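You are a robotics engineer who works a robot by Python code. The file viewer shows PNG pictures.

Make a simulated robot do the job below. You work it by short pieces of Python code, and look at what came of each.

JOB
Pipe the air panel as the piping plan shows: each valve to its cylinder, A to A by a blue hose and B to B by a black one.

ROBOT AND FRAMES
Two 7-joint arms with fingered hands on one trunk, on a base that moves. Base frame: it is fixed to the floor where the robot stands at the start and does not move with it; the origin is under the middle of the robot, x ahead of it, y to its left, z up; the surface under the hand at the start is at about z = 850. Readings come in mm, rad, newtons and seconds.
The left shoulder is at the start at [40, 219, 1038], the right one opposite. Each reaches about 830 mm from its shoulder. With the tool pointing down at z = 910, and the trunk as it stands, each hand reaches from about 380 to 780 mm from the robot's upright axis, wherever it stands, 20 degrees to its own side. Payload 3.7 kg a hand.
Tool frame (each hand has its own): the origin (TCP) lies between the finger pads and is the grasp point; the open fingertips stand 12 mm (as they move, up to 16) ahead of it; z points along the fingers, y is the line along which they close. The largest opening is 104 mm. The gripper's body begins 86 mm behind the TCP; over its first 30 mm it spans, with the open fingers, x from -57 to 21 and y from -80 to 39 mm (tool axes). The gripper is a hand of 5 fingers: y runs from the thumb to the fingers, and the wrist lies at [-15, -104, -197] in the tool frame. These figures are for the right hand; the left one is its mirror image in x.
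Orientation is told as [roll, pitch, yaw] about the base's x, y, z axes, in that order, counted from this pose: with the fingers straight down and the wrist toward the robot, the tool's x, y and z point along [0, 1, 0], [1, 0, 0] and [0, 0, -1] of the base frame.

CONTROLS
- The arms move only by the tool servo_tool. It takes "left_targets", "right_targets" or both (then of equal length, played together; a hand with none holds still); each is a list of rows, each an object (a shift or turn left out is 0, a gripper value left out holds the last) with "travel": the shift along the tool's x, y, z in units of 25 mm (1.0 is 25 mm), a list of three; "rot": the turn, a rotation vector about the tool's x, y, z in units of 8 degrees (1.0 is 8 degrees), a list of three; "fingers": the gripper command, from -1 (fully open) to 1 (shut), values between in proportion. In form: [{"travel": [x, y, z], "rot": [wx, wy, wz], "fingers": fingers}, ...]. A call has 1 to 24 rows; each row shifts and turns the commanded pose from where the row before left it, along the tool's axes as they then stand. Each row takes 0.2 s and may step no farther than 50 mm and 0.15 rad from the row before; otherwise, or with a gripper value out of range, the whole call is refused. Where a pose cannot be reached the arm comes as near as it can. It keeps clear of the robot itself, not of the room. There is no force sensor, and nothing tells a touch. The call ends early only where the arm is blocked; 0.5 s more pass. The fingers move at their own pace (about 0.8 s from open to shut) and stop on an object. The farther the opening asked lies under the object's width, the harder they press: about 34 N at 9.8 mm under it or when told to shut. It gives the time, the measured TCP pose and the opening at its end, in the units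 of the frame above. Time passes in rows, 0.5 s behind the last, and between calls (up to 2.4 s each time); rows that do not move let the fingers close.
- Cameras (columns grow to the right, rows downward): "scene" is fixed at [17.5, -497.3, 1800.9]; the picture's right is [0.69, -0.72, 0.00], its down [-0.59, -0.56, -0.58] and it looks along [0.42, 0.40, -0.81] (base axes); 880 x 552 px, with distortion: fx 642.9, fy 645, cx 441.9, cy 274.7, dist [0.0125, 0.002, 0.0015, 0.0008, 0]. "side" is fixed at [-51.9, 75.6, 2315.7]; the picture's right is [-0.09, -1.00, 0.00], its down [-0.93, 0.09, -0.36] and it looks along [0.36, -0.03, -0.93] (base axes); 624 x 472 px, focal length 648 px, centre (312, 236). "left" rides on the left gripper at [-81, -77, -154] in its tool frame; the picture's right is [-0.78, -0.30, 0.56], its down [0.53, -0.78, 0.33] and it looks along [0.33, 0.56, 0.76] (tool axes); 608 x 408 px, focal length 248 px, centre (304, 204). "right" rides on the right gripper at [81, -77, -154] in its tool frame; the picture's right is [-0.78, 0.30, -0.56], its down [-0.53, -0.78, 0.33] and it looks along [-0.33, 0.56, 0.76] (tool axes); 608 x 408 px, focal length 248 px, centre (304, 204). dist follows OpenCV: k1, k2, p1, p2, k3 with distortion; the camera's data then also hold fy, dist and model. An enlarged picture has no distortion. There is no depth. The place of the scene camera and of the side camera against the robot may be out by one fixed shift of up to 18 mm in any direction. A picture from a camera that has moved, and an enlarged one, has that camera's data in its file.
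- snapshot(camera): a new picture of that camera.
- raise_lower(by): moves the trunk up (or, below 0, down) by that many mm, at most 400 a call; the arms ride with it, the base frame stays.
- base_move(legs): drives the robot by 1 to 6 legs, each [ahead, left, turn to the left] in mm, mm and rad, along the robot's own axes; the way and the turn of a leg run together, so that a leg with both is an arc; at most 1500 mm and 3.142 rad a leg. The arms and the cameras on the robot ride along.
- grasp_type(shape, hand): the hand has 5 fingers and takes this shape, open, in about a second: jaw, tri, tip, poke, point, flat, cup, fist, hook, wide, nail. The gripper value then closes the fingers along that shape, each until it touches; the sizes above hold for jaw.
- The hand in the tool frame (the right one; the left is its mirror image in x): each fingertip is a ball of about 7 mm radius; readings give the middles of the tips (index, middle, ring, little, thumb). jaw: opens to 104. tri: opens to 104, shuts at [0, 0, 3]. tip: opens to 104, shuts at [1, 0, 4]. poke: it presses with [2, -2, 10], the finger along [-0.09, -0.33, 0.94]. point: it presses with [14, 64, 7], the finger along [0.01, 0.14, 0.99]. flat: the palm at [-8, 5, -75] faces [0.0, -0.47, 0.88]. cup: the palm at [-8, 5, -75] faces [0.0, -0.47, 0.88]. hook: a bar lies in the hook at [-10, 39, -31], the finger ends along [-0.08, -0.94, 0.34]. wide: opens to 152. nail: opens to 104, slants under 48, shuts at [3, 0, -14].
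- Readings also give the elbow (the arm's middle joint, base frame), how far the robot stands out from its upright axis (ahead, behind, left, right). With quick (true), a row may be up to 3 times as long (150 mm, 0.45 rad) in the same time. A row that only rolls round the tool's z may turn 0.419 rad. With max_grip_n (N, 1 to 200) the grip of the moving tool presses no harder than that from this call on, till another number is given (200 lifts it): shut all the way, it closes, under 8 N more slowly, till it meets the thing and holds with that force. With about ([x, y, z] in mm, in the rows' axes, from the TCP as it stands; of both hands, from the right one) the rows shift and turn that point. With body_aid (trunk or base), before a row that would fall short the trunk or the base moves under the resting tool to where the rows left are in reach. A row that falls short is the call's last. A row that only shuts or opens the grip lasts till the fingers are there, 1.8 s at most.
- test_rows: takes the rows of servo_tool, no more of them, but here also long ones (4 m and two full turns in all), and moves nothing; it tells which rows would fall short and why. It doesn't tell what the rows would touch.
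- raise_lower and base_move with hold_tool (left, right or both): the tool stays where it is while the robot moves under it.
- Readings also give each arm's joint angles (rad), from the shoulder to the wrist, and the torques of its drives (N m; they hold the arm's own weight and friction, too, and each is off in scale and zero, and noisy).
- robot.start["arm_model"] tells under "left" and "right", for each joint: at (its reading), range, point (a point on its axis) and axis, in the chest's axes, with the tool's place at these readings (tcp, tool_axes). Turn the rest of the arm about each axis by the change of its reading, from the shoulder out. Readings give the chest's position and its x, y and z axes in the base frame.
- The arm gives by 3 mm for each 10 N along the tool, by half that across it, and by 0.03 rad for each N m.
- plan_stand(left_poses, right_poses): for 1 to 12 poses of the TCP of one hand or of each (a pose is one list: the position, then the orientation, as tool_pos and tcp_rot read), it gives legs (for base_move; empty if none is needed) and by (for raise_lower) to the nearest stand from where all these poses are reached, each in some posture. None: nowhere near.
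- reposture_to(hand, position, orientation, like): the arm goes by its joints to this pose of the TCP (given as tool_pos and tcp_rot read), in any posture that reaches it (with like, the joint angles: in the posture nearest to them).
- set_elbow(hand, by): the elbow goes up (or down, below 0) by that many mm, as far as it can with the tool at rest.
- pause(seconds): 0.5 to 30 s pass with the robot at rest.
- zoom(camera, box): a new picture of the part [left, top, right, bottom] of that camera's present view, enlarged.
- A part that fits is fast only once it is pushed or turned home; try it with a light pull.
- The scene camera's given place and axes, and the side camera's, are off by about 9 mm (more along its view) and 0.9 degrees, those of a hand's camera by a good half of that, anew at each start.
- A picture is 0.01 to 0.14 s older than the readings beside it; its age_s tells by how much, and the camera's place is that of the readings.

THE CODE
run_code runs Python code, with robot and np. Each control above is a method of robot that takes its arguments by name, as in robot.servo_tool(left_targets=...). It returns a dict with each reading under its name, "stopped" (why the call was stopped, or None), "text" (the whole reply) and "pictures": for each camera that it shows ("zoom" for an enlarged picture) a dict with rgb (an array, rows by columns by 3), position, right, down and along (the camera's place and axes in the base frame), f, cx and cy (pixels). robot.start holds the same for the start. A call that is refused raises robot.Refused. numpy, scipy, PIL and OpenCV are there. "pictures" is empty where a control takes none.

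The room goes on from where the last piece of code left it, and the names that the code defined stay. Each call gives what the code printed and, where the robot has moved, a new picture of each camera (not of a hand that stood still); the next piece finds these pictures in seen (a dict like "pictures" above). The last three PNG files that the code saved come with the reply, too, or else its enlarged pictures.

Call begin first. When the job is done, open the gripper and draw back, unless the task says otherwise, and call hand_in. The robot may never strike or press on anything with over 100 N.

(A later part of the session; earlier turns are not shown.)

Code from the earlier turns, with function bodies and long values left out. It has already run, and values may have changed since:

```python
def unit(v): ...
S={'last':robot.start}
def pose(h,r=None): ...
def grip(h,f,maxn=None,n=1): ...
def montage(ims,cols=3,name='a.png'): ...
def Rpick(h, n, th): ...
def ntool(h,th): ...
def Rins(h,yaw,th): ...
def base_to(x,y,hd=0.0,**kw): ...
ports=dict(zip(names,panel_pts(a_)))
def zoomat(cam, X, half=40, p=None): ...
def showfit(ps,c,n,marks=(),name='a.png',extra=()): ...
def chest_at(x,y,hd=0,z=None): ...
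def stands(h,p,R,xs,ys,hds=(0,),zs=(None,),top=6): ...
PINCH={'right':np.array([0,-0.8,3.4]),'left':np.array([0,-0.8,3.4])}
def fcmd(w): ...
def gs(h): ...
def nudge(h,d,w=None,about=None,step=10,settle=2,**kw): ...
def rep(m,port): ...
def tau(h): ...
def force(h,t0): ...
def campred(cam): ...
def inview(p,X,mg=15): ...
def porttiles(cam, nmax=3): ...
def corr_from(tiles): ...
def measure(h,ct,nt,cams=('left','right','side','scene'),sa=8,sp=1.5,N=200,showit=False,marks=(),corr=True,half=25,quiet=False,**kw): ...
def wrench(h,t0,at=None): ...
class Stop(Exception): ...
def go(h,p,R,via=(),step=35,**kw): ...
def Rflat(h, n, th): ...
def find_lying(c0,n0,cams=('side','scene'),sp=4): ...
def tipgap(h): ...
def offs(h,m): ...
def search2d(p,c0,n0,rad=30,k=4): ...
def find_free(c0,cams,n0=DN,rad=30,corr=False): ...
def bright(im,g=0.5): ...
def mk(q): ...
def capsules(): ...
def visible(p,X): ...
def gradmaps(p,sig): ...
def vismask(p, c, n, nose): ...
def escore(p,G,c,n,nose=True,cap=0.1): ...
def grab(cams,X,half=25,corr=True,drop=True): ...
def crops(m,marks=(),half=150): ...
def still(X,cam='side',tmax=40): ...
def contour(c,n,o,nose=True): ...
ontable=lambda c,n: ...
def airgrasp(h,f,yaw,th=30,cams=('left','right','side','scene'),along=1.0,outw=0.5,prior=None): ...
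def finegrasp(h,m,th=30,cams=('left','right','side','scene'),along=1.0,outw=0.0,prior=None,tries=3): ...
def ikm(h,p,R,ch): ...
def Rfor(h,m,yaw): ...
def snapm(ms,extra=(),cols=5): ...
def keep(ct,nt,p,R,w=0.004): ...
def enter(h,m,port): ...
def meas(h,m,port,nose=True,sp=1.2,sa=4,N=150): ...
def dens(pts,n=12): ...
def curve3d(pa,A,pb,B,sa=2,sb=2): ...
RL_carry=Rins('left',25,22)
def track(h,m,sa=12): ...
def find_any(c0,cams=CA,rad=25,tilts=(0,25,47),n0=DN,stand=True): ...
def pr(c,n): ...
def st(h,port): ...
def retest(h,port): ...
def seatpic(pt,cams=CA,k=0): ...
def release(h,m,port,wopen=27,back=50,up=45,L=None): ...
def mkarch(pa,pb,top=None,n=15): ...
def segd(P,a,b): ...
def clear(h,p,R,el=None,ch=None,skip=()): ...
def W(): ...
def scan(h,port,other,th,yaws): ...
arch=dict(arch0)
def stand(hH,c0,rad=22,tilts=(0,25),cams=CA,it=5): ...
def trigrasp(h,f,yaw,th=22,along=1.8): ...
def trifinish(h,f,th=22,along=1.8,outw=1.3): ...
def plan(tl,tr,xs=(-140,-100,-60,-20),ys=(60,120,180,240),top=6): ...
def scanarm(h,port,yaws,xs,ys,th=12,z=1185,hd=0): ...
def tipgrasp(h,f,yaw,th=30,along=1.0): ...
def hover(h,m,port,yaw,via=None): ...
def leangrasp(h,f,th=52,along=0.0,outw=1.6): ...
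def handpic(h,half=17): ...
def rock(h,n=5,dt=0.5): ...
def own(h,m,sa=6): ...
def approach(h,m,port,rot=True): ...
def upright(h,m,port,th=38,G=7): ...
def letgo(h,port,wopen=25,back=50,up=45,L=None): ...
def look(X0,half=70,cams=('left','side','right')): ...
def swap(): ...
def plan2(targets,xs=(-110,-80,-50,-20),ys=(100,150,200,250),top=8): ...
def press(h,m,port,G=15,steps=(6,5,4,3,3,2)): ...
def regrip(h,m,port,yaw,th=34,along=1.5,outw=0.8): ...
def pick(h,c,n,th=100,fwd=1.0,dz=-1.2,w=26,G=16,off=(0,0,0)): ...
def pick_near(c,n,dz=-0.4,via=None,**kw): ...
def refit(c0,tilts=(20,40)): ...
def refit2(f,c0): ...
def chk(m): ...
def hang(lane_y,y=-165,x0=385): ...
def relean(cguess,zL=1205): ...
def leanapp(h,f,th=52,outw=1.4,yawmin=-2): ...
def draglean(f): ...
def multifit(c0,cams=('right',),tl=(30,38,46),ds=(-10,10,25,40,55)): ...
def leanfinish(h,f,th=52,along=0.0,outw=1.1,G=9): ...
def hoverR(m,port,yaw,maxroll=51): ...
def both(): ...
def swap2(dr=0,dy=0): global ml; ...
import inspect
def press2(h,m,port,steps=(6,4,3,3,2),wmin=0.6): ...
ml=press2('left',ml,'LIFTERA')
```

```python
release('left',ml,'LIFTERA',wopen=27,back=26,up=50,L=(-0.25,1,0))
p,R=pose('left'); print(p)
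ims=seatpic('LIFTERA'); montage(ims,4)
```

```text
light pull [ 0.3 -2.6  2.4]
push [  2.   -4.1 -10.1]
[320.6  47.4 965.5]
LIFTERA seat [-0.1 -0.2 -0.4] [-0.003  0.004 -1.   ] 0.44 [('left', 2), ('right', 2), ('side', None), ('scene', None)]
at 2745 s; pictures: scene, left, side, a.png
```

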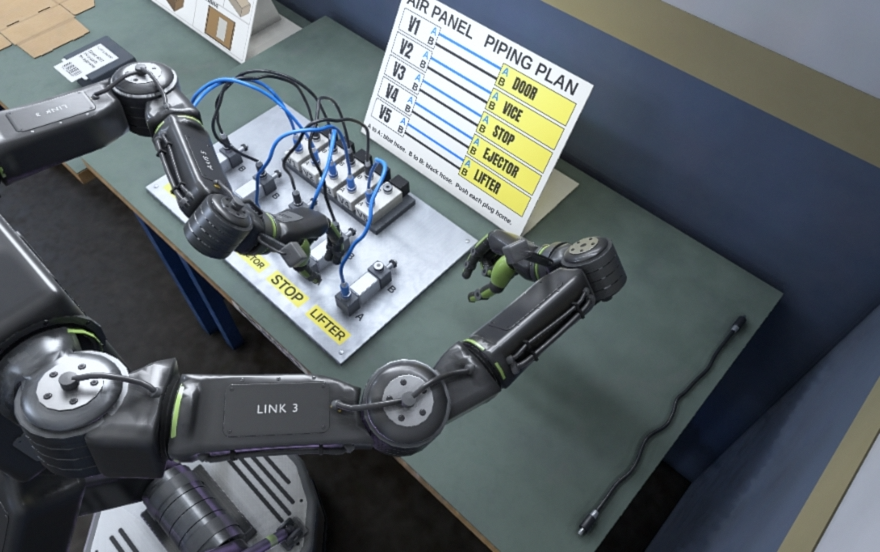

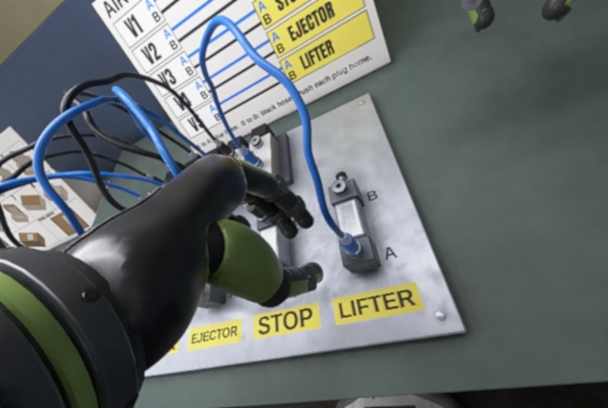

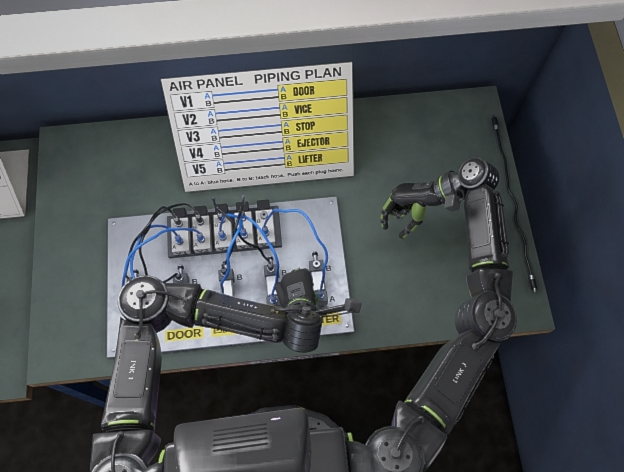

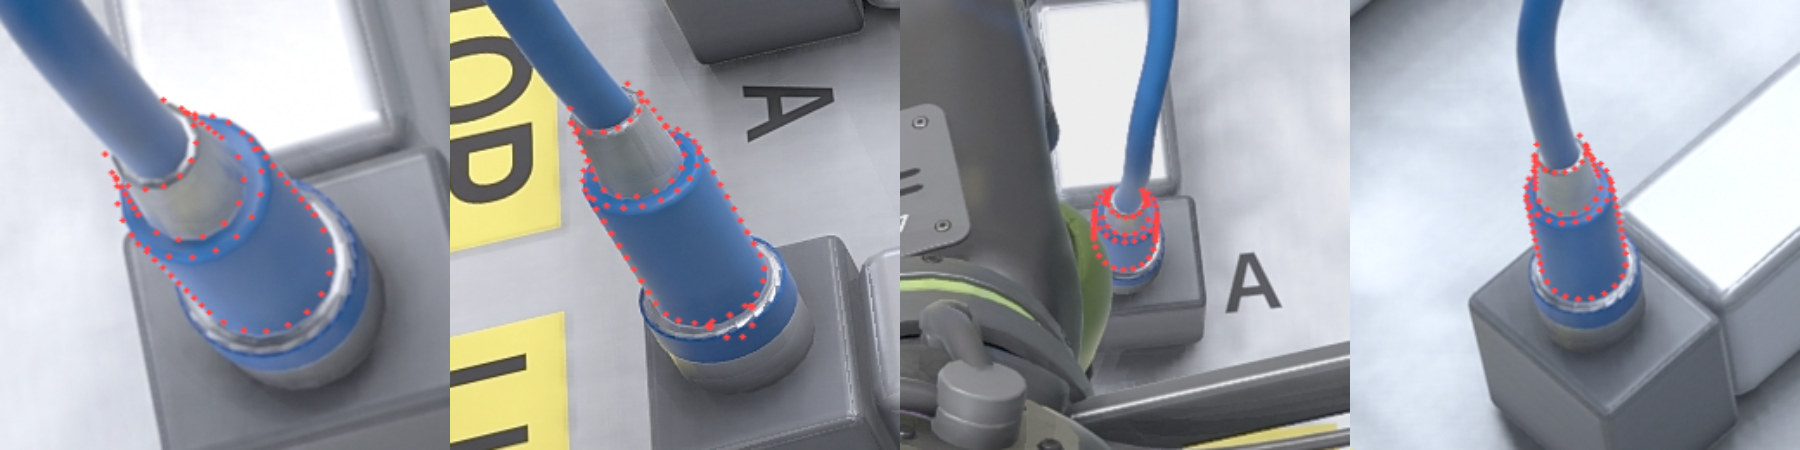

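```python
p,R=pose('left')
go('left',np.array([300,50,1190.]),R,via=[(p+[-10,0,60],R)],step=20)
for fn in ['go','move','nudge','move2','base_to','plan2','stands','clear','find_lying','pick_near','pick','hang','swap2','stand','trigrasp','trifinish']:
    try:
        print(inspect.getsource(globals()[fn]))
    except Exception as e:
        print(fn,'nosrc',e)
```

```text
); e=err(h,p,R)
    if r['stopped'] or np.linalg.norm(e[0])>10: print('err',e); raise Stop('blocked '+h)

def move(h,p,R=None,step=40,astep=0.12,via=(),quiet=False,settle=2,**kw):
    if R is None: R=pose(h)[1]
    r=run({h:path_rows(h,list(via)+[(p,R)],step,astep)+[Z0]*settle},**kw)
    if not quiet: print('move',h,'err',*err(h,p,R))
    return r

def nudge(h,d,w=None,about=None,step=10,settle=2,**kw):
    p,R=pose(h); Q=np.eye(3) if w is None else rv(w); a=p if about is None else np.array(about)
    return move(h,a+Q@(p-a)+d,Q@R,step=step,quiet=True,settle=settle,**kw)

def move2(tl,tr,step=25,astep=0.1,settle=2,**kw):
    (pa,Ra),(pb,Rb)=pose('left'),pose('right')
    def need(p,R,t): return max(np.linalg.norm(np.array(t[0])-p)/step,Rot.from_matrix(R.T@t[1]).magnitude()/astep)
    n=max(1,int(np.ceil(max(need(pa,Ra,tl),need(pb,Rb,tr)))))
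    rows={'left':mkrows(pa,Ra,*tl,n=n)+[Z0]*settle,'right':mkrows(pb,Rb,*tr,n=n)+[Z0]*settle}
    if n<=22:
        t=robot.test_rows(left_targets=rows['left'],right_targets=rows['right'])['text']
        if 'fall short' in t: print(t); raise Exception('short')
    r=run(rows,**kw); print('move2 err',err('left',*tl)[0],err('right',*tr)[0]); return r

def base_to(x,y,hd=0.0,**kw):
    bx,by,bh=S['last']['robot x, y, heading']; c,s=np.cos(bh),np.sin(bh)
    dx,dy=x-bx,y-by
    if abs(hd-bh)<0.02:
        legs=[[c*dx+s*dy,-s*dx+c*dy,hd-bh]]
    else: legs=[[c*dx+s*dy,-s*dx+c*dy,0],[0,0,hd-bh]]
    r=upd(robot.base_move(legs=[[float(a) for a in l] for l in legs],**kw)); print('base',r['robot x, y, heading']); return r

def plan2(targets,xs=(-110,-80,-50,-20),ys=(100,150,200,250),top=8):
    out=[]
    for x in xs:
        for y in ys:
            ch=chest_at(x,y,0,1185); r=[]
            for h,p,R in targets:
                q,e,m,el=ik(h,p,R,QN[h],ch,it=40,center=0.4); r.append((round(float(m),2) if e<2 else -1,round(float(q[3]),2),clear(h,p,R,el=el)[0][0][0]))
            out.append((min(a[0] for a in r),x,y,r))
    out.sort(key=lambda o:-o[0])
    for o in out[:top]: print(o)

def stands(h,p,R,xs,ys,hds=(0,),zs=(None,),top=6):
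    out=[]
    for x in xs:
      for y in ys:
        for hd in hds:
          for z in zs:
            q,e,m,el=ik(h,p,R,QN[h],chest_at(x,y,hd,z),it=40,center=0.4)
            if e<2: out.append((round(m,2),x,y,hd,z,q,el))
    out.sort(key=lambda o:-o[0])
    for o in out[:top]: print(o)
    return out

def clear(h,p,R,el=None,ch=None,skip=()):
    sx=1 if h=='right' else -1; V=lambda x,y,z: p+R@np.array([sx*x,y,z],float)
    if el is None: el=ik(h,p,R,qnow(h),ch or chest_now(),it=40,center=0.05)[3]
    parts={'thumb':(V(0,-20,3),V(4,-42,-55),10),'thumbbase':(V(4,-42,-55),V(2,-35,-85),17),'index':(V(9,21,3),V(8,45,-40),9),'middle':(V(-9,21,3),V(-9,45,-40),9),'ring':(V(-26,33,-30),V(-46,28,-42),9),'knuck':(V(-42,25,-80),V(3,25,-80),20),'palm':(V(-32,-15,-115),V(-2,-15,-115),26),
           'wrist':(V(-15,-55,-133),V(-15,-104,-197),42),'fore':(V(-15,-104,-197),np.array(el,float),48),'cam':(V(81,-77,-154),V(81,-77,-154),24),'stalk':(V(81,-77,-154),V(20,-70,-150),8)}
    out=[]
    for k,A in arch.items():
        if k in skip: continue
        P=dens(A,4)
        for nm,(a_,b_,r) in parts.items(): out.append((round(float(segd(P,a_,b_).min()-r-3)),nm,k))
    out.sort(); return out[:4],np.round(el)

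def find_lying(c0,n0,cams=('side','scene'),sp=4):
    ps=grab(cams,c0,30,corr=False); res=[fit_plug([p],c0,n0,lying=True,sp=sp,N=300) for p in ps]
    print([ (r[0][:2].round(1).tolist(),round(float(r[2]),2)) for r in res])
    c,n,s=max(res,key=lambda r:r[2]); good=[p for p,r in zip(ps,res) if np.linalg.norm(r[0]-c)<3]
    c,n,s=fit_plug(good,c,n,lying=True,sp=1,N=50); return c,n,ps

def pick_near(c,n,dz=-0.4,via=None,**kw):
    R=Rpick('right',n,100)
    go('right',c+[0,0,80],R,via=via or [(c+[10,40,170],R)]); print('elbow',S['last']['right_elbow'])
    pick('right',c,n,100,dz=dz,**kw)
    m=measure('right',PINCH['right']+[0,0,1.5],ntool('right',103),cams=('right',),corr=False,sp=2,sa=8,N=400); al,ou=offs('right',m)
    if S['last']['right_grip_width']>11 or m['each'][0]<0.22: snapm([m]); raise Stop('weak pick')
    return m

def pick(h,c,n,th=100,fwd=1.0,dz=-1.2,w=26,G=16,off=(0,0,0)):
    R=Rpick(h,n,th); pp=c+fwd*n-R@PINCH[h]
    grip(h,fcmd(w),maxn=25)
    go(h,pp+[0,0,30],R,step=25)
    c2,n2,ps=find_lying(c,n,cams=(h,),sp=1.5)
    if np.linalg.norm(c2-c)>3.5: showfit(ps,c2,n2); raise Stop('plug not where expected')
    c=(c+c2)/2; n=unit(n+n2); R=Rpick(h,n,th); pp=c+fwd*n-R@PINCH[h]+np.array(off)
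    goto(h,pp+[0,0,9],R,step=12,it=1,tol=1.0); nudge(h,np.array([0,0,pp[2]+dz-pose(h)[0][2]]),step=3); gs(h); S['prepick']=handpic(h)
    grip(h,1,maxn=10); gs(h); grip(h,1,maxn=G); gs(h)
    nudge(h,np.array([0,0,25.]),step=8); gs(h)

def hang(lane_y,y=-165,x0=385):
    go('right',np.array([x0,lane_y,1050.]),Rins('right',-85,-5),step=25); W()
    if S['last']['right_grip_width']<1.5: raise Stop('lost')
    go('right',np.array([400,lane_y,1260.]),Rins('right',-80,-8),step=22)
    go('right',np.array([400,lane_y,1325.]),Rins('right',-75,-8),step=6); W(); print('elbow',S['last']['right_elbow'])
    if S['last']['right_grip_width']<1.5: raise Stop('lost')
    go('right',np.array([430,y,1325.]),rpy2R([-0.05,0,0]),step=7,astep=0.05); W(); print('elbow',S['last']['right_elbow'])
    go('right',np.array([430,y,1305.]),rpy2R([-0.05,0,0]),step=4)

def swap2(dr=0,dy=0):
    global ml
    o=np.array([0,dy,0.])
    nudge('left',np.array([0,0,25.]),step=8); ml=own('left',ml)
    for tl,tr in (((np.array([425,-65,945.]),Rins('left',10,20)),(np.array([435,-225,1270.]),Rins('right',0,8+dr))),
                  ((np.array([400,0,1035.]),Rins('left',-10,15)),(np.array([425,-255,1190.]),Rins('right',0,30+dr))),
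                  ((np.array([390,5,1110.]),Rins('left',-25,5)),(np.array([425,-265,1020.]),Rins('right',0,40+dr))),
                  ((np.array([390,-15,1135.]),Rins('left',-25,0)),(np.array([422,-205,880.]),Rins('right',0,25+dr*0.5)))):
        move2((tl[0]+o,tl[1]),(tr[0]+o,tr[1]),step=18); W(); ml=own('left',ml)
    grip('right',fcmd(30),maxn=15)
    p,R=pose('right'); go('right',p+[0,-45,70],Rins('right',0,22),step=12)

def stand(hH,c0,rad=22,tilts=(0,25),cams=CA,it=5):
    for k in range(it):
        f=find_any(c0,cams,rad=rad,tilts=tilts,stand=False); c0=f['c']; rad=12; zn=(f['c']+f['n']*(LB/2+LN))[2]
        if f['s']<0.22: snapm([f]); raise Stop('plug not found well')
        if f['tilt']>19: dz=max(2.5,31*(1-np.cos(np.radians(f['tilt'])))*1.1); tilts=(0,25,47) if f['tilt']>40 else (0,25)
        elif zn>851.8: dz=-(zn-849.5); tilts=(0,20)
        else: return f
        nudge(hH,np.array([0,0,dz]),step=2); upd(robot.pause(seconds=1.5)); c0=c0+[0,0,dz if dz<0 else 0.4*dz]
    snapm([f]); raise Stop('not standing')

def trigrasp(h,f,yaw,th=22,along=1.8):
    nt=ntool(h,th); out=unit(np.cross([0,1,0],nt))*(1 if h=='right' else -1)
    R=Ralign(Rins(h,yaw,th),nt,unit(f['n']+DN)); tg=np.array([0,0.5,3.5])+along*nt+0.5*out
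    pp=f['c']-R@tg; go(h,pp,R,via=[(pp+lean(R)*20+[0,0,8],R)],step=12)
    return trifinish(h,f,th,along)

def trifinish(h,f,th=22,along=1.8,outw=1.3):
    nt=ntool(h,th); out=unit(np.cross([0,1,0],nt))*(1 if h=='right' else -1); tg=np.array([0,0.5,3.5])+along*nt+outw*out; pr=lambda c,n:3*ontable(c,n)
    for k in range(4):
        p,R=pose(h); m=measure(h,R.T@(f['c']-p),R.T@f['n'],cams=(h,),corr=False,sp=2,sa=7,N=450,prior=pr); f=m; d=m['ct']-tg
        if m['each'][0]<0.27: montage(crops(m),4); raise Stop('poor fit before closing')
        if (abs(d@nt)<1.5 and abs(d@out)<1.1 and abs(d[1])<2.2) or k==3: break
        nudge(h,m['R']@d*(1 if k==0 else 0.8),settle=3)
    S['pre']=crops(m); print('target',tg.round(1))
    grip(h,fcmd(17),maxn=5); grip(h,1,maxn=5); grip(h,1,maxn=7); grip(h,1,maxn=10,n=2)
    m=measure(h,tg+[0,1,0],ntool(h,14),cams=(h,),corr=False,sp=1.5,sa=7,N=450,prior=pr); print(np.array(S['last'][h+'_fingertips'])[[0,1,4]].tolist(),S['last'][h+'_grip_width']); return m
at 2748 s; pictures: scene, left, side
```

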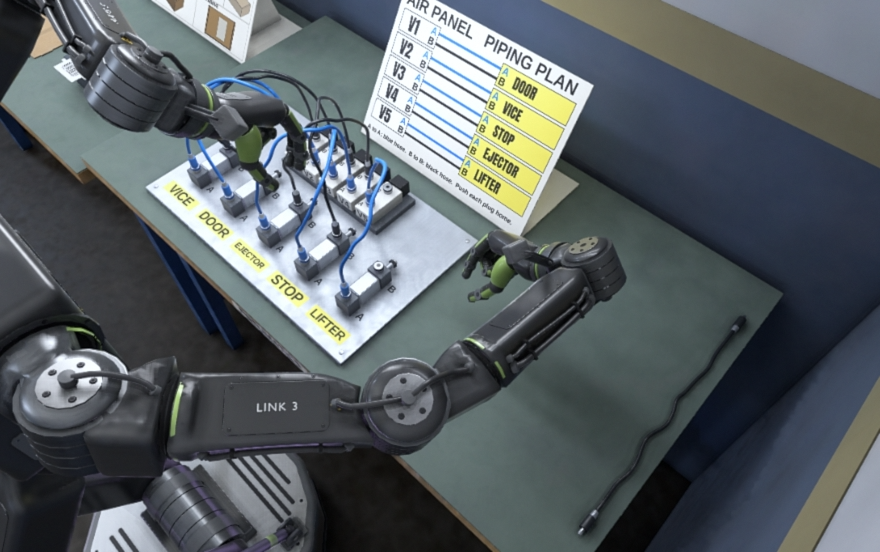

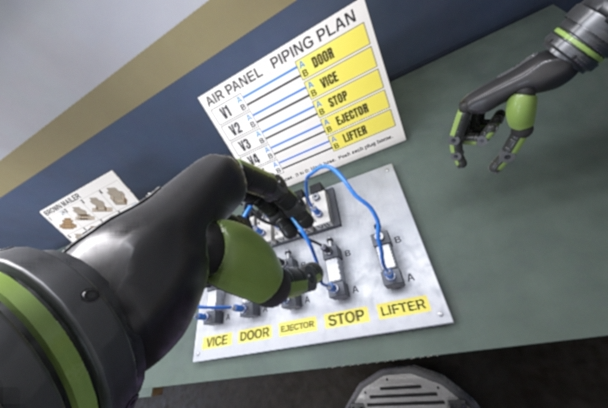

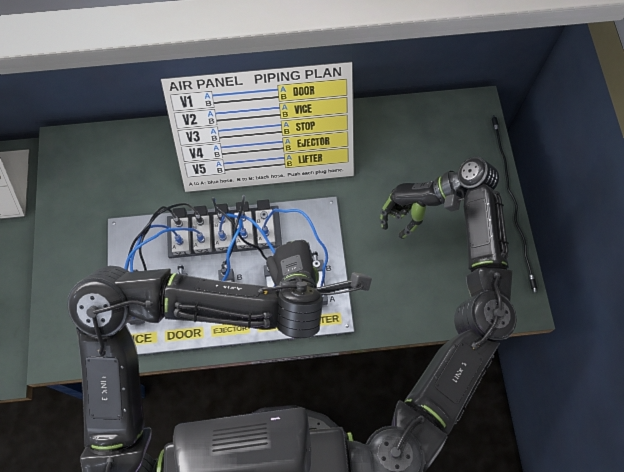

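```python
go('left',np.array([340,420,1220.]),RL_carry,via=[(np.array([310,200,1225.]),pose('left')[1])],step=30)
zs=[zoomat(cn,np.array([420,70,990.]),170) for cn in ('side','scene')]
```

```text
at 2752 s; pictures: scene, left, side, 6071_zoom.png, 6073_zoom.png
```

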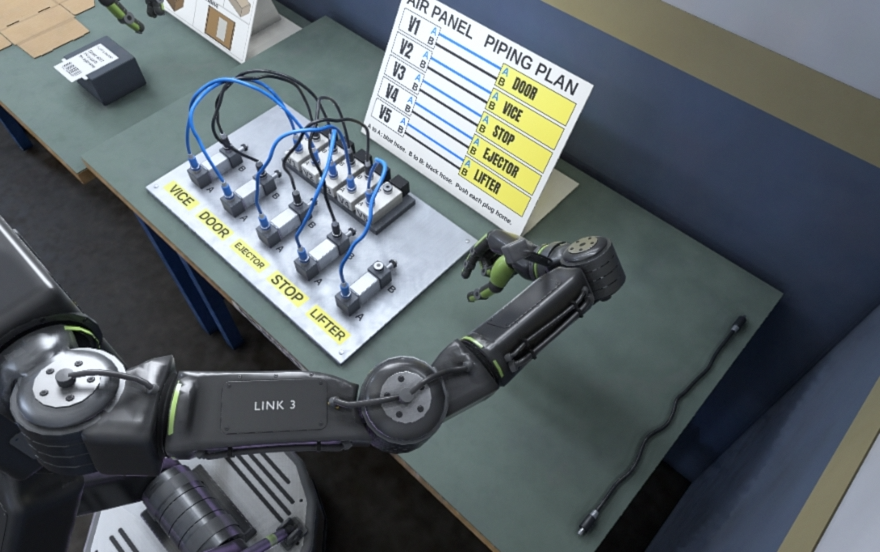

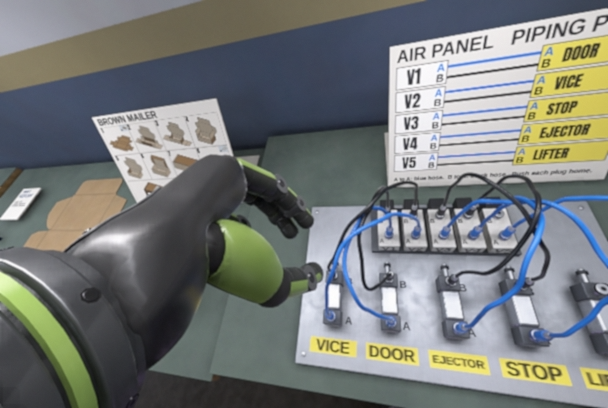

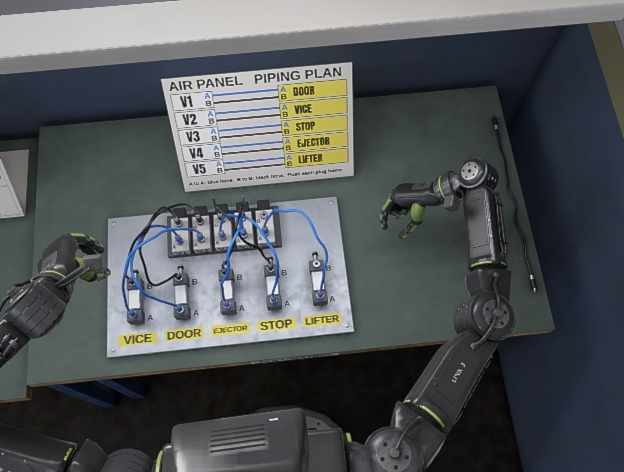

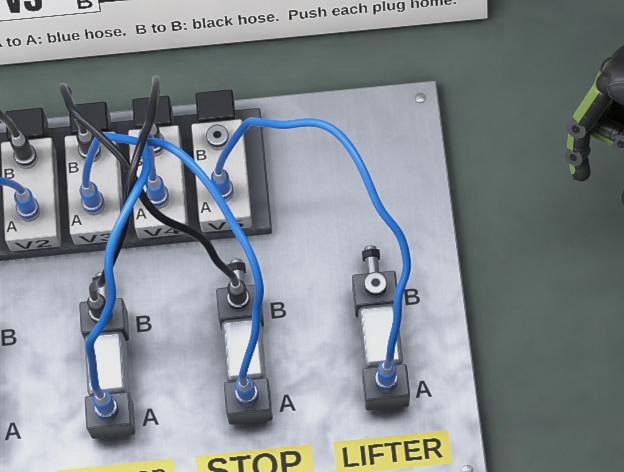

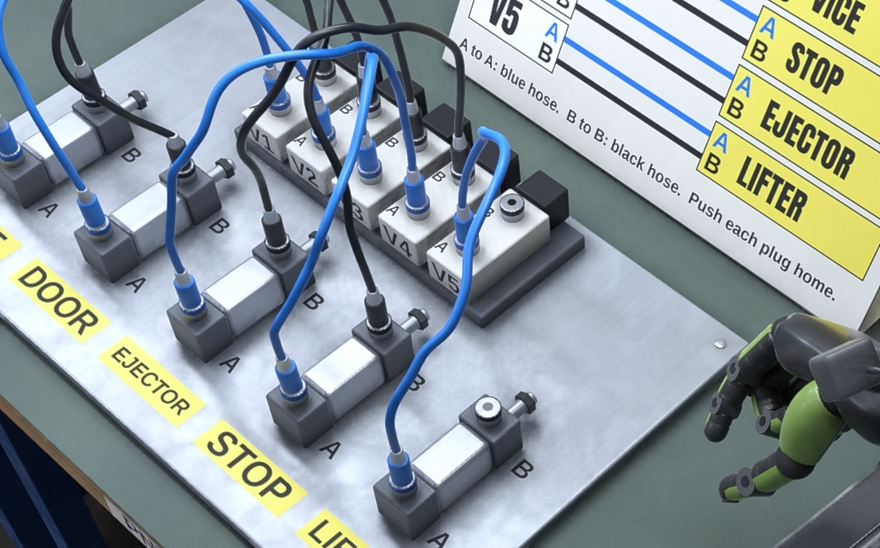

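```python
A=[(220,168),(228,146),(250,122),(280,125),(320,124),(350,150),(372,195),(400,235),(407,265),(397,310),(389,360)]
B=[(463,205),(467,170),(484,133),(500,140),(505,160),(497,185),(474,230),(466,275),(460,310),(430,347),(405,385),(391,420),(396,452)]
C=curve3d(zs[0],A,zs[1],B,1,1); print(C.round(0)); arch['V5A']=C
print(arch.keys()); print(ports['V5A'],ports['V5B'],ports['V4B'],ports['STOPB'],ports['LIFTERB'])
print(arch['V3A'].round(0)); print(arch['V3B'].round(0))
for yaw in (20,30,40,50,60,70):
    for th in (35,50):
        R=Rins('right',yaw,th); p=ports['V5B']+[0,0,14]
        print(yaw,th,clear('right',p,R,ch=chest_at(-45,180,0,1185)))
```

```text
[[ 495.  134.  951.]
 [ 496.  126.  987.]
 [ 496.  108. 1028.]
 [ 480.   86. 1057.]
 [ 469.   58. 1079.]
 [ 449.   39. 1075.]
 [ 418.   27. 1066.]
 [ 393.   10. 1052.]
 [ 376.    7. 1037.]
 [ 354.   15. 1007.]
 [ 334.   22.  952.]]
dict_keys(['V1A', 'V1B', 'V2B', 'V2A', 'V3A', 'V3B', 'V4A', 'V5A'])
[494.573 135.668 912.213] [538.53  136.364 912.213] [537.739 186.314 912.213] [407.743 129.302 904.211] [409.403  24.406 904.211]
[[ 494.  234.  941.]
 [ 496.  226.  991.]
 [ 495.  213. 1028.]
 [ 475.  182. 1062.]
 [ 455.  156. 1085.]
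 [ 428.  133. 1079.]
 [ 395.  115. 1060.]
 [ 364.  111. 1027.]
 [ 330.  126.  948.]]
[[ 490.  224. 1042.]
 [ 508.  232. 1035.]
 [ 514.  229. 1041.]
 [ 490.  207. 1062.]
 [ 464.  183. 1085.]
 [ 431.  169. 1073.]
 [ 419.  155. 1043.]
 [ 414.  138. 1012.]
 [ 409.  131.  933.]]
20 35 ([(4, 'stalk', 'V5A'), (8, 'cam', 'V5A'), (15, 'fore', 'V5A'), (15, 'thumb', 'V5A')], array([ 252., -197., 1091.]))
20 50 ([(-3, 'cam', 'V5A'), (13, 'stalk', 'V5A'), (18, 'thumb', 'V5A'), (28, 'thumbbase', 'V5A')], array([ 238., -191., 1052.]))
30 35 ([(4, 'cam', 'V5A'), (14, 'stalk', 'V5A'), (19, 'thumb', 'V5A'), (23, 'thumbbase', 'V5A')], array([ 260., -176., 1080.]))
30 50 ([(14, 'cam', 'V5A'), (22, 'thumb', 'V5A'), (30, 'stalk', 'V5A'), (35, 'thumbbase', 'V5A')], array([ 254., -160., 1051.]))
40 35 ([(7, 'cam', 'V5A'), (23, 'stalk', 'V5A'), (24, 'thumb', 'V5A'), (29, 'thumbbase', 'V5A')], array([ 272., -149., 1078.]))
40 50 ([(25, 'thumb', 'V5A'), (31, 'cam', 'V5A'), (42, 'thumbbase', 'V5A'), (47, 'stalk', 'V5A')], array([ 277., -119., 1065.]))
50 35 ([(15, 'cam', 'V5A'), (28, 'thumb', 'V5A'), (31, 'stalk', 'V5A'), (36, 'thumbbase', 'V5A')], array([ 287., -112., 1088.]))
50 50 ([(12, 'fore', 'V5A'), (28, 'thumb', 'V5A'), (47, 'index', 'V5A'), (48, 'cam', 'V5A')], array([ 305.,  -30., 1121.]))
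60 35 ([(18, 'fore', 'V5A'), (27, 'cam', 'V5A'), (31, 'thumb', 'V5A'), (42, 'thumbbase', 'V5A')], array([ 305.,  -42., 1121.]))
60 50 ([(28, 'fore', 'V5A'), (31, 'thumb', 'V5A'), (44, 'index', 'V4A'), (45, 'index', 'V5A')], array([ 297.,  -78., 1096.]))
70 35 ([(7, 'fore', 'V5A'), (34, 'thumb', 'V5A'), (40, 'cam', 'V5A'), (40, 'index', 'V4A')], array([ 307.,   -8., 1139.]))
70 50 ([(23, 'fore', 'V5A'), (33, 'thumb', 'V5A'), (40, 'index', 'V4A'), (41, 'index', 'V5A')], array([ 299.,  -72., 1103.]))
at 2752 s; pictures: none, as the robot has not moved
```

```python
for port in ('LIFTERB','STOPB'):
  for yaw in (-40,-25,-10,0,15,30,45,60):
    R=Rins('left',yaw,11); p=ports[port]+[0,0,11]-R@np.array([0,3,5.])
    print(port,yaw,clear('left',p,R,ch=chest_at(-80,163,0,1185),skip=('V3B','V4A','V5A') if port=='STOPB' else ()))
for yaw in (0,20,40,60):
  for th in (35,50):
    R=Rins('right',yaw,th); p=ports['LIFTERB']+[0,0,14]
    print(yaw,th,clear('right',p,R,ch=chest_at(-110,163,0,1185)))
```

```text
LIFTERB -40 ([(-29, 'wrist', 'V3A'), (13, 'fore', 'V3A'), (15, 'palm', 'V5A'), (16, 'wrist', 'V3B')], array([ 272.,  413., 1135.]))
LIFTERB -25 ([(-17, 'wrist', 'V3A'), (15, 'palm', 'V5A'), (21, 'palm', 'V3A'), (23, 'thumbbase', 'V5A')], array([ 273.,  404., 1136.]))
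LIFTERB -10 ([(-4, 'wrist', 'V3A'), (11, 'thumbbase', 'V5A'), (13, 'palm', 'V3A'), (14, 'palm', 'V5A')], array([ 274.,  385., 1139.]))
LIFTERB 0 ([(5, 'thumbbase', 'V5A'), (7, 'wrist', 'V3A'), (10, 'palm', 'V3A'), (12, 'thumb', 'V5A')], array([ 274.,  368., 1140.]))
LIFTERB 15 ([(0, 'thumbbase', 'V5A'), (6, 'wrist', 'V5A'), (8, 'palm', 'V5A'), (8, 'thumb', 'V5A')], array([ 271.,  339., 1146.]))
LIFTERB 30 ([(-5, 'thumbbase', 'V5A'), (-3, 'wrist', 'V5A'), (1, 'palm', 'V5A'), (13, 'thumb', 'V5A')], array([ 266.,  306., 1151.]))
LIFTERB 45 ([(-9, 'wrist', 'V5A'), (-6, 'palm', 'V5A'), (-3, 'thumbbase', 'V5A'), (22, 'thumb', 'V5A')], array([ 256.,  274., 1154.]))
LIFTERB 60 ([(-14, 'palm', 'V5A'), (-10, 'wrist', 'V5A'), (5, 'thumbbase', 'V5A'), (25, 'knuck', 'V3A')], array([ 242.,  242., 1152.]))
STOPB -40 ([(13, 'fore', 'V1A'), (22, 'palm', 'V3A'), (35, 'wrist', 'V3A'), (36, 'thumbbase', 'V3A')], array([ 247.,  509., 1136.]))
STOPB -25 ([(22, 'palm', 'V3A'), (25, 'thumbbase', 'V3A'), (27, 'fore', 'V1A'), (32, 'thumb', 'V3A')], array([ 249.,  503., 1134.]))
STOPB -10 ([(14, 'thumbbase', 'V3A'), (18, 'palm', 'V3A'), (21, 'thumb', 'V3A'), (25, 'wrist', 'V3A')], array([ 255.,  488., 1135.]))
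STOPB 0 ([(7, 'thumbbase', 'V3A'), (14, 'thumb', 'V3A'), (15, 'palm', 'V3A'), (19, 'wrist', 'V3A')], array([ 261.,  472., 1138.]))
STOPB 15 ([(-1, 'thumbbase', 'V3A'), (8, 'palm', 'V3A'), (8, 'thumb', 'V3A'), (8, 'wrist', 'V3A')], array([ 269.,  444., 1143.]))
STOPB 30 ([(-5, 'thumbbase', 'V3A'), (-2, 'wrist', 'V3A'), (2, 'palm', 'V3A'), (9, 'thumb', 'V3A')], array([ 274.,  412., 1151.]))
STOPB 45 ([(-10, 'wrist', 'V3A'), (-6, 'palm', 'V3A'), (-5, 'thumbbase', 'V3A'), (18, 'thumb', 'V3A')], array([ 276.,  380., 1158.]))
STOPB 60 ([(-14, 'palm', 'V3A'), (-13, 'wrist', 'V3A'), (3, 'thumbbase', 'V3A'), (29, 'thumb', 'V3A')], array([ 275.,  350., 1163.]))
0 35 ([(16, 'thumbbase', 'V5A'), (23, 'thumb', 'V5A'), (30, 'palm', 'V5A'), (30, 'wrist', 'V5A')], array([ 101., -310., 1106.]))
0 50 ([(27, 'thumbbase', 'V5A'), (33, 'thumb', 'V5A'), (51, 'cam', 'V5A'), (58, 'palm', 'V5A')], array([  88., -319., 1110.]))
20 35 ([(32, 'thumbbase', 'V5A'), (39, 'thumb', 'V5A'), (42, 'cam', 'V5A'), (42, 'palm', 'V5A')], array([ 114., -296., 1094.]))
20 50 ([(45, 'thumbbase', 'V5A'), (48, 'thumb', 'V5A'), (57, 'cam', 'V5A'), (69, 'palm', 'V5A')], array([ 102., -288., 1056.]))
40 35 ([(44, 'cam', 'V5A'), (48, 'thumbbase', 'V5A'), (50, 'palm', 'V5A'), (53, 'thumb', 'V5A')], array([ 143., -261., 1074.]))
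40 50 ([(56, 'thumb', 'V5A'), (62, 'thumbbase', 'V5A'), (63, 'cam', 'V5A'), (76, 'index', 'V3B')], array([ 149., -239., 1048.]))
60 35 ([(48, 'cam', 'V5A'), (55, 'palm', 'V5A'), (62, 'thumb', 'V5A'), (62, 'thumbbase', 'V5A')], array([ 184., -210., 1076.]))
60 50 ([(61, 'thumb', 'V5A'), (69, 'cam', 'V5A'), (72, 'index', 'V3B'), (76, 'index', 'V5A')], array([ 206., -163., 1073.]))
at 2752 s; pictures: none, as the robot has not moved
```

```python
go('right',np.array([420,-140,1060.]),Rins('right',10,20),step=25)
c,n,ps=find_lying(np.array([328,-477,856.5]),[-1,0,0]); print(c,n); showfit(ps,c,n)
R=Rpick('right',n,100)
o=stands('right',c+[0,0,2],R,(-130,-110,-80),(40,70,100,130),top=12)
print(S['last']['robot x, y, heading'], {k:v for k,v in S['last'].items() if 'out' in k or 'stand' in k})
```

```text
[([329.7, -478.0], 0.4), ([329.6, -478.2], 0.42)]
[ 329.632 -478.115  856.5  ] [-1.    -0.014  0.   ]
(0.72, -80, 130, 0, None, array([ 0.474,  1.42 , -0.781,  1.618,  0.723, -1.292,  1.977]), array([   0.039, -399.028, 1137.473]))
(0.66, -110, 130, 0, None, array([ 0.558,  1.306, -0.763,  1.509,  0.676, -1.344,  1.887]), array([  -7.373, -390.114, 1111.723]))
(0.64, -130, 130, 0, None, array([ 0.622,  1.234, -0.765,  1.43 ,  0.643, -1.364,  1.833]), array([ -10.242, -382.395, 1098.331]))
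(0.64, -80, 100, 0, None, array([ 0.475,  1.402, -0.78 ,  1.705,  0.696, -1.37 ,  2.042]), array([   2.624, -427.899, 1132.646]))
(0.59, -110, 100, 0, None, array([ 0.559,  1.292, -0.772,  1.597,  0.653, -1.416,  1.955]), array([  -5.127, -418.724, 1108.076]))
(0.57, -130, 100, 0, None, array([ 0.62 ,  1.223, -0.777,  1.519,  0.624, -1.434,  1.903]), array([  -8.521, -411.007, 1095.295]))
(0.55, -80, 70, 0, None, array([ 0.481,  1.373, -0.78 ,  1.783,  0.668, -1.453,  2.098]), array([   7.225, -455.78 , 1124.769]))
(0.51, -110, 70, 0, None, array([ 0.567,  1.268, -0.782,  1.675,  0.63 , -1.492,  2.015]), array([  -0.635, -446.134, 1102.183]))
(0.5, -130, 70, 0, None, array([ 0.625,  1.202, -0.791,  1.598,  0.604, -1.507,  1.966]), array([  -4.444, -438.297, 1090.44 ]))
(0.47, -80, 40, 0, None, array([ 0.494,  1.332, -0.784,  1.852,  0.64 , -1.541,  2.147]), array([  13.909, -482.416, 1114.289]))
(0.44, -110, 40, 0, None, array([ 0.581,  1.234, -0.796,  1.743,  0.607, -1.571,  2.069]), array([   6.007, -472.21 , 1094.401]))
(0.43, -130, 40, 0, None, array([ 0.637,  1.171, -0.807,  1.666,  0.584, -1.581,  2.022]), array([   1.799, -464.183, 1084.013]))
[-79.6, 162.8, -0.001] {"right joints allow a turn about the tool's z of": [2.793, -1.92], 'stands out': [555.0, 329.0, 577.0, 584.0]}
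at 2754 s; pictures: scene, right, side, a.png
```

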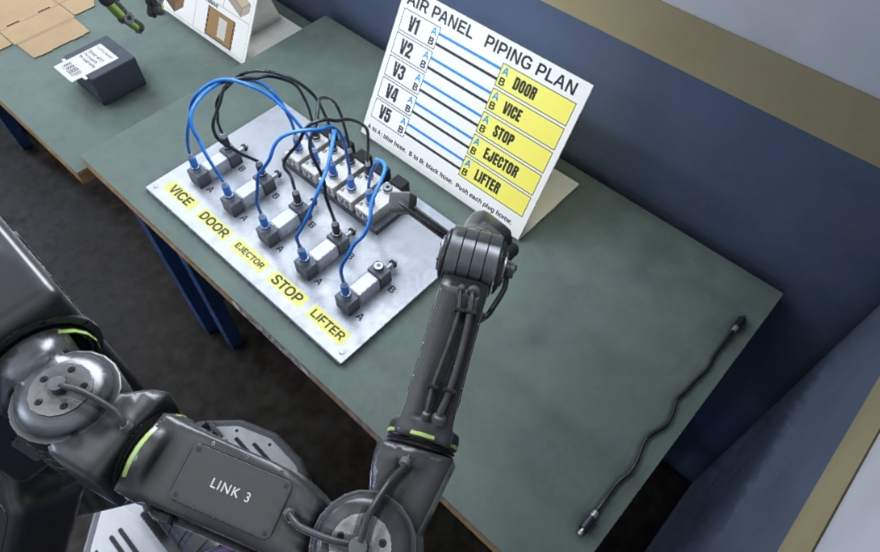

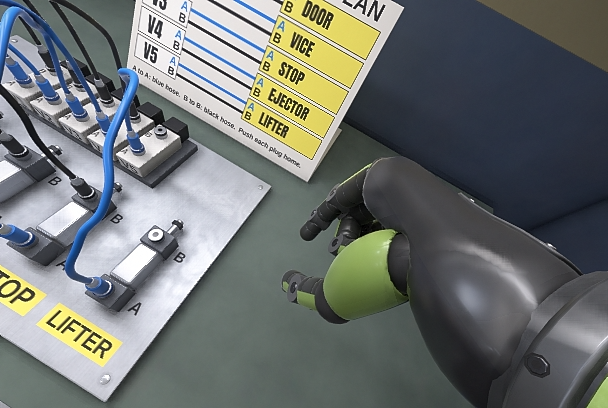

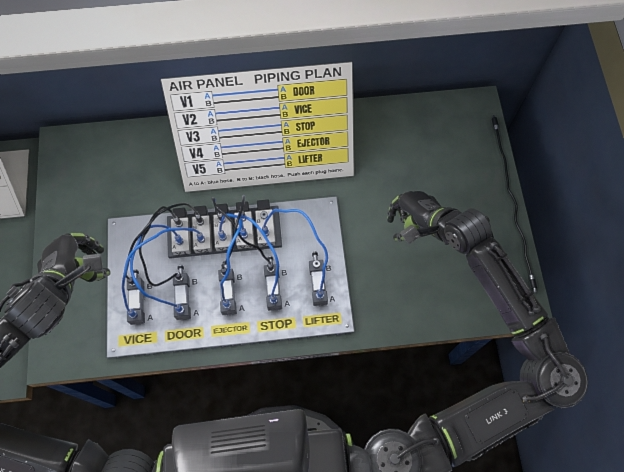

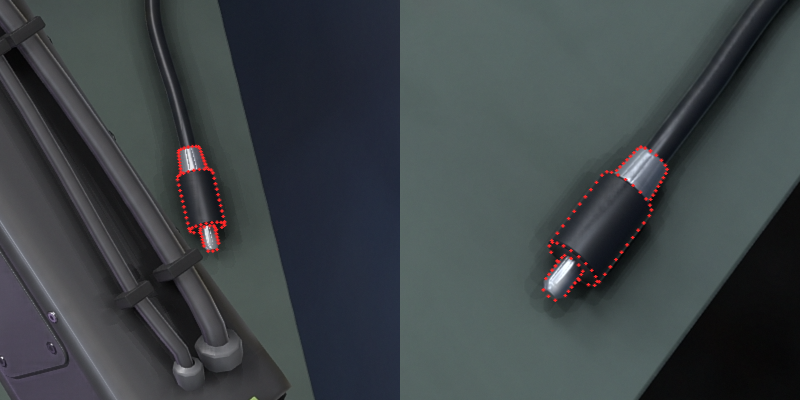

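```python
base_to(-110,80); print(pose('left')[0],pose('right')[0],S['last']['right_elbow'])
mr=pick_near(c,n,w=21,G=16,dz=-0.2,via=[(c+[20,80,190],Rpick('right',n,100))]); snapm([mr])
```

```text
base [-113.8, 82.8, -0.0]
[ 309.4  338.3 1220.3] [ 392.8 -221.1 1059.5] [39.3, -436.5, 1181.6]
elbow [-4.5, -448.1, 1170.2]
[([328.5, -479.0], 0.37)]
goto right err [ 0.159 -0.88   1.148] [-0.231  0.139  0.253]
w 22.2 tips [-0.4, 18.8, 4.2] [0.4, -18.9, 3.6] pos [324.6, -476.8, 862.9]
w 4.4 tips [1.1, 10.4, 4.9] [-0.4, -13.1, 3.4] pos [324.4, -477.0, 863.2]
w 2.7 tips [1.1, 10.4, 4.9] [-0.2, -11.3, 3.0] pos [324.4, -477.1, 863.3]
w 3.1 tips [1.1, 10.4, 4.9] [-0.2, -11.3, 3.0] pos [325.5, -478.7, 886.4]
t 2769.6 c [ 331.6 -476.9  880.2] n [-0.997 -0.019  0.07 ] s [0.36] np [0] ct [ 2.8 -0.8  6.6] th 104.1 ny 0.01
   plug vs pinch: along -3.0 outward 2.0 gap 21.8 w 3.1
at 2770 s; pictures: scene, right, left, side, a.png
```

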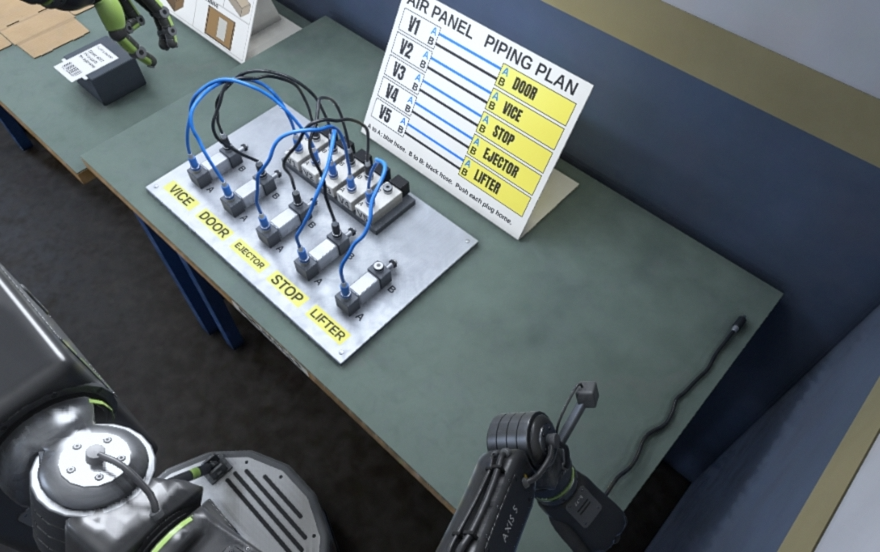

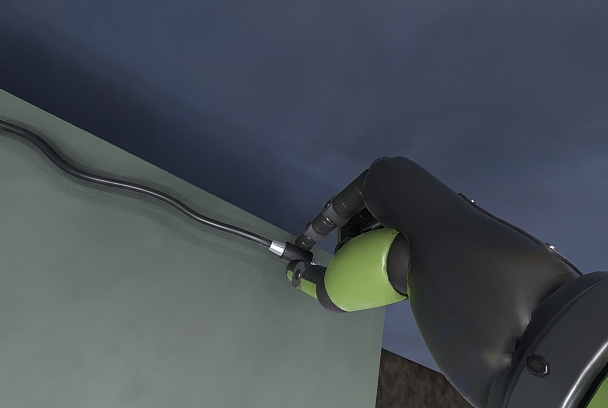

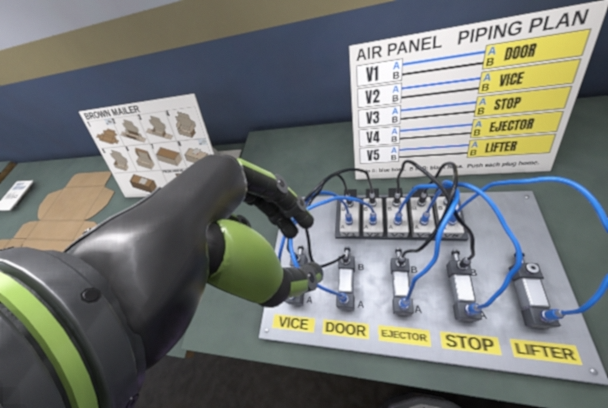

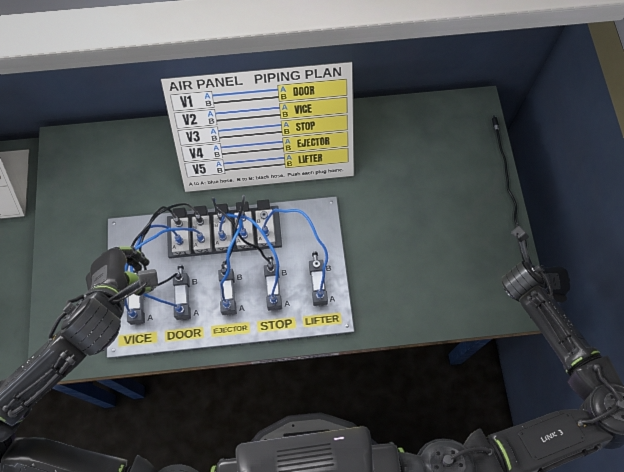

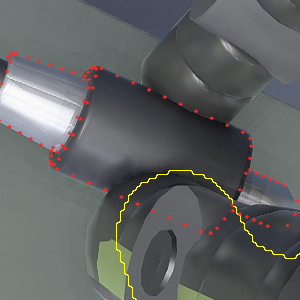

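```python
grip('right',1,maxn=12)
p,R=pose('right'); go('right',p+[5,85,0],R,step=10); gs('right')
mr=measure('right',mr['ct'],mr['nt'],cams=('right','scene','side'),corr=False,sp=2,sa=6,N=400); offs('right',mr); snapm([mr])
```

```text
w 3.3 tips [1.3, 10.0, 5.6] [-0.2, -11.3, 3.0] pos [330.1, -392.3, 884.5]
t 2772.8 c [ 335.3 -391.9  878.2] n [-0.993  0.018  0.115] s [0.36] np [0] ct [ 2.8 -0.8  6.8] th 106.7 ny -0.03
   plug vs pinch: along -2.9 outward 1.7 gap 21.5 w 3.3
at 2773 s; pictures: scene, right, side, a.png
```

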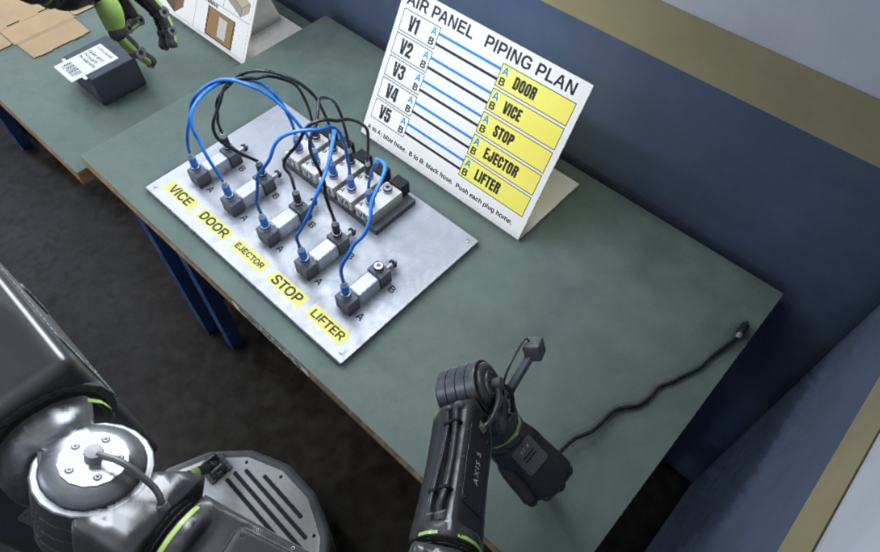

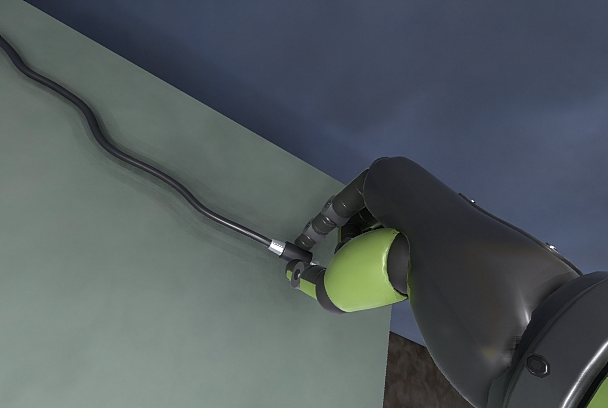

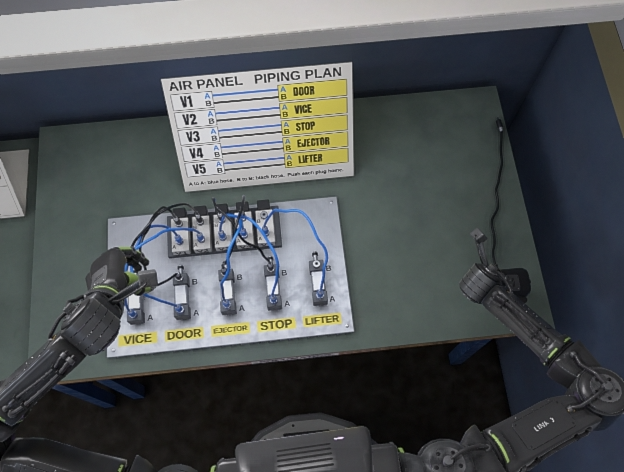

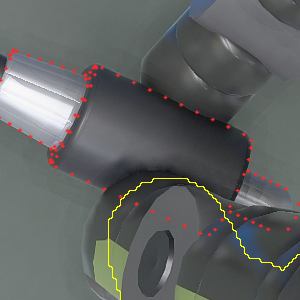

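```python
p,R=pose('right'); go('right',p+[0,50,0],R,step=10)
nudge('right',np.array([0,0,-(mr['c'][2]-857.5)]),step=5); grip('right',fcmd(24),maxn=10); nudge('right',np.array([0,0,30.]),step=10)
p,R=pose('right'); c0=p+R@mr['ct']; c0[2]=856.5
c,n,ps=find_lying(c0,unit(np.r_[(R@mr['nt'])[:2],0]),cams=('right',),sp=3); print(c,n); showfit(ps,c,n)
```

```text
[([335.4, -341.0], 0.38)]
[ 335.409 -341.003  856.5  ] [-0.991  0.137  0.   ]
at 2780 s; pictures: scene, right, side, a.png
```

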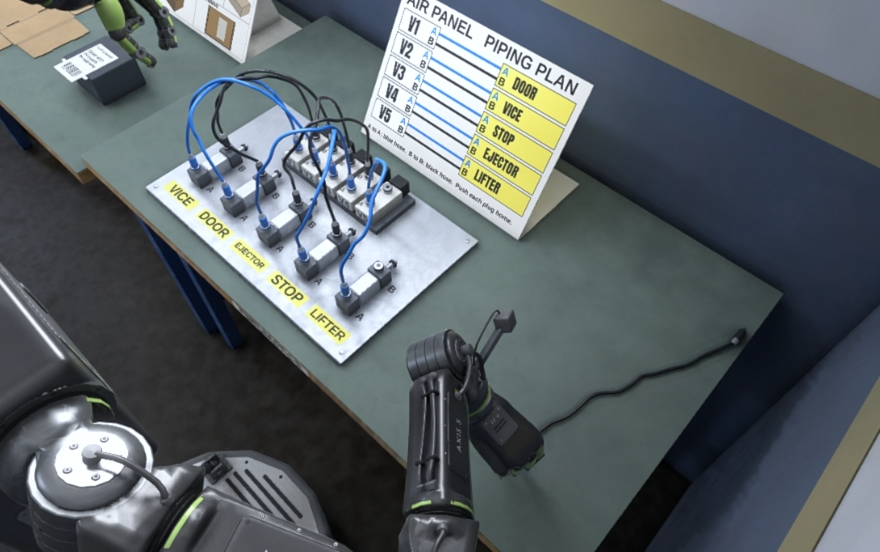

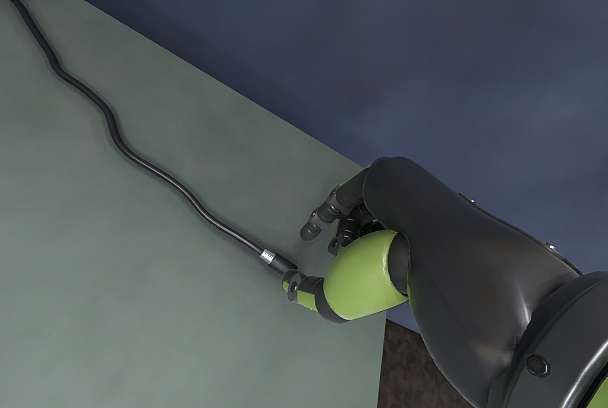

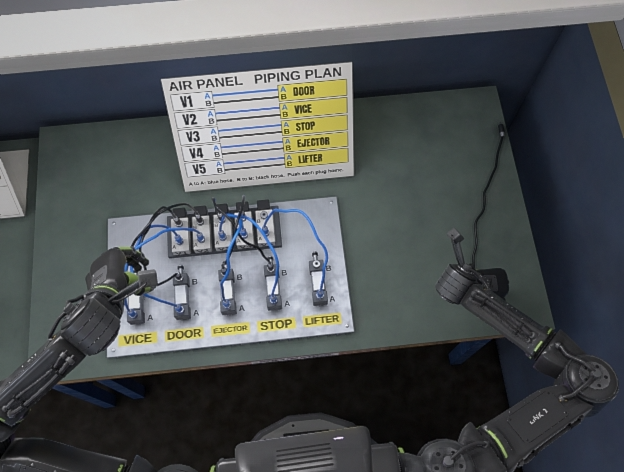

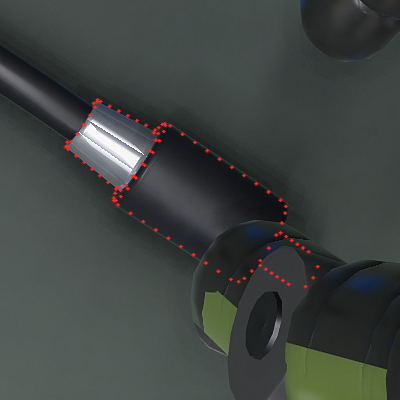

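```python
pick('right',c,n,100,fwd=0.0,dz=-0.9,w=21,G=15)
mr=measure('right',PINCH['right']+[0,0,1.5],ntool('right',103),cams=('right',),corr=False,sp=2,sa=8,N=400); offs('right',mr); snapm([mr])
```

```text
[([335.9, -341.0], 0.38)]
goto right err [-0.939  0.188  0.048] [0.174 0.003 0.195]
w 22.2 tips [0.3, 17.0, 4.7] [0.6, -18.3, 2.5] pos [336.8, -343.3, 863.2]
w 10.1 tips [1.2, 10.8, 4.0] [1.0, -15.4, 3.8] pos [336.8, -341.0, 863.0]
w 7.9 tips [2.7, 7.9, 3.6] [1.0, -13.0, 3.6] pos [336.8, -341.2, 862.6]
w 7.2 tips [1.3, 9.7, 3.8] [-0.6, -13.2, 3.1] pos [334.7, -344.0, 885.5]
t 2787.1 c [ 332.6 -342.   878.8] n [-0.977  0.176  0.12 ] s [0.36] np [0] ct [-3.4 -1.2  5.2] th 107.0 ny -0.04
   plug vs pinch: along 3.0 outward 2.8 gap 23.0 w 7.2
at 2787 s; pictures: scene, right, side, a.png
```

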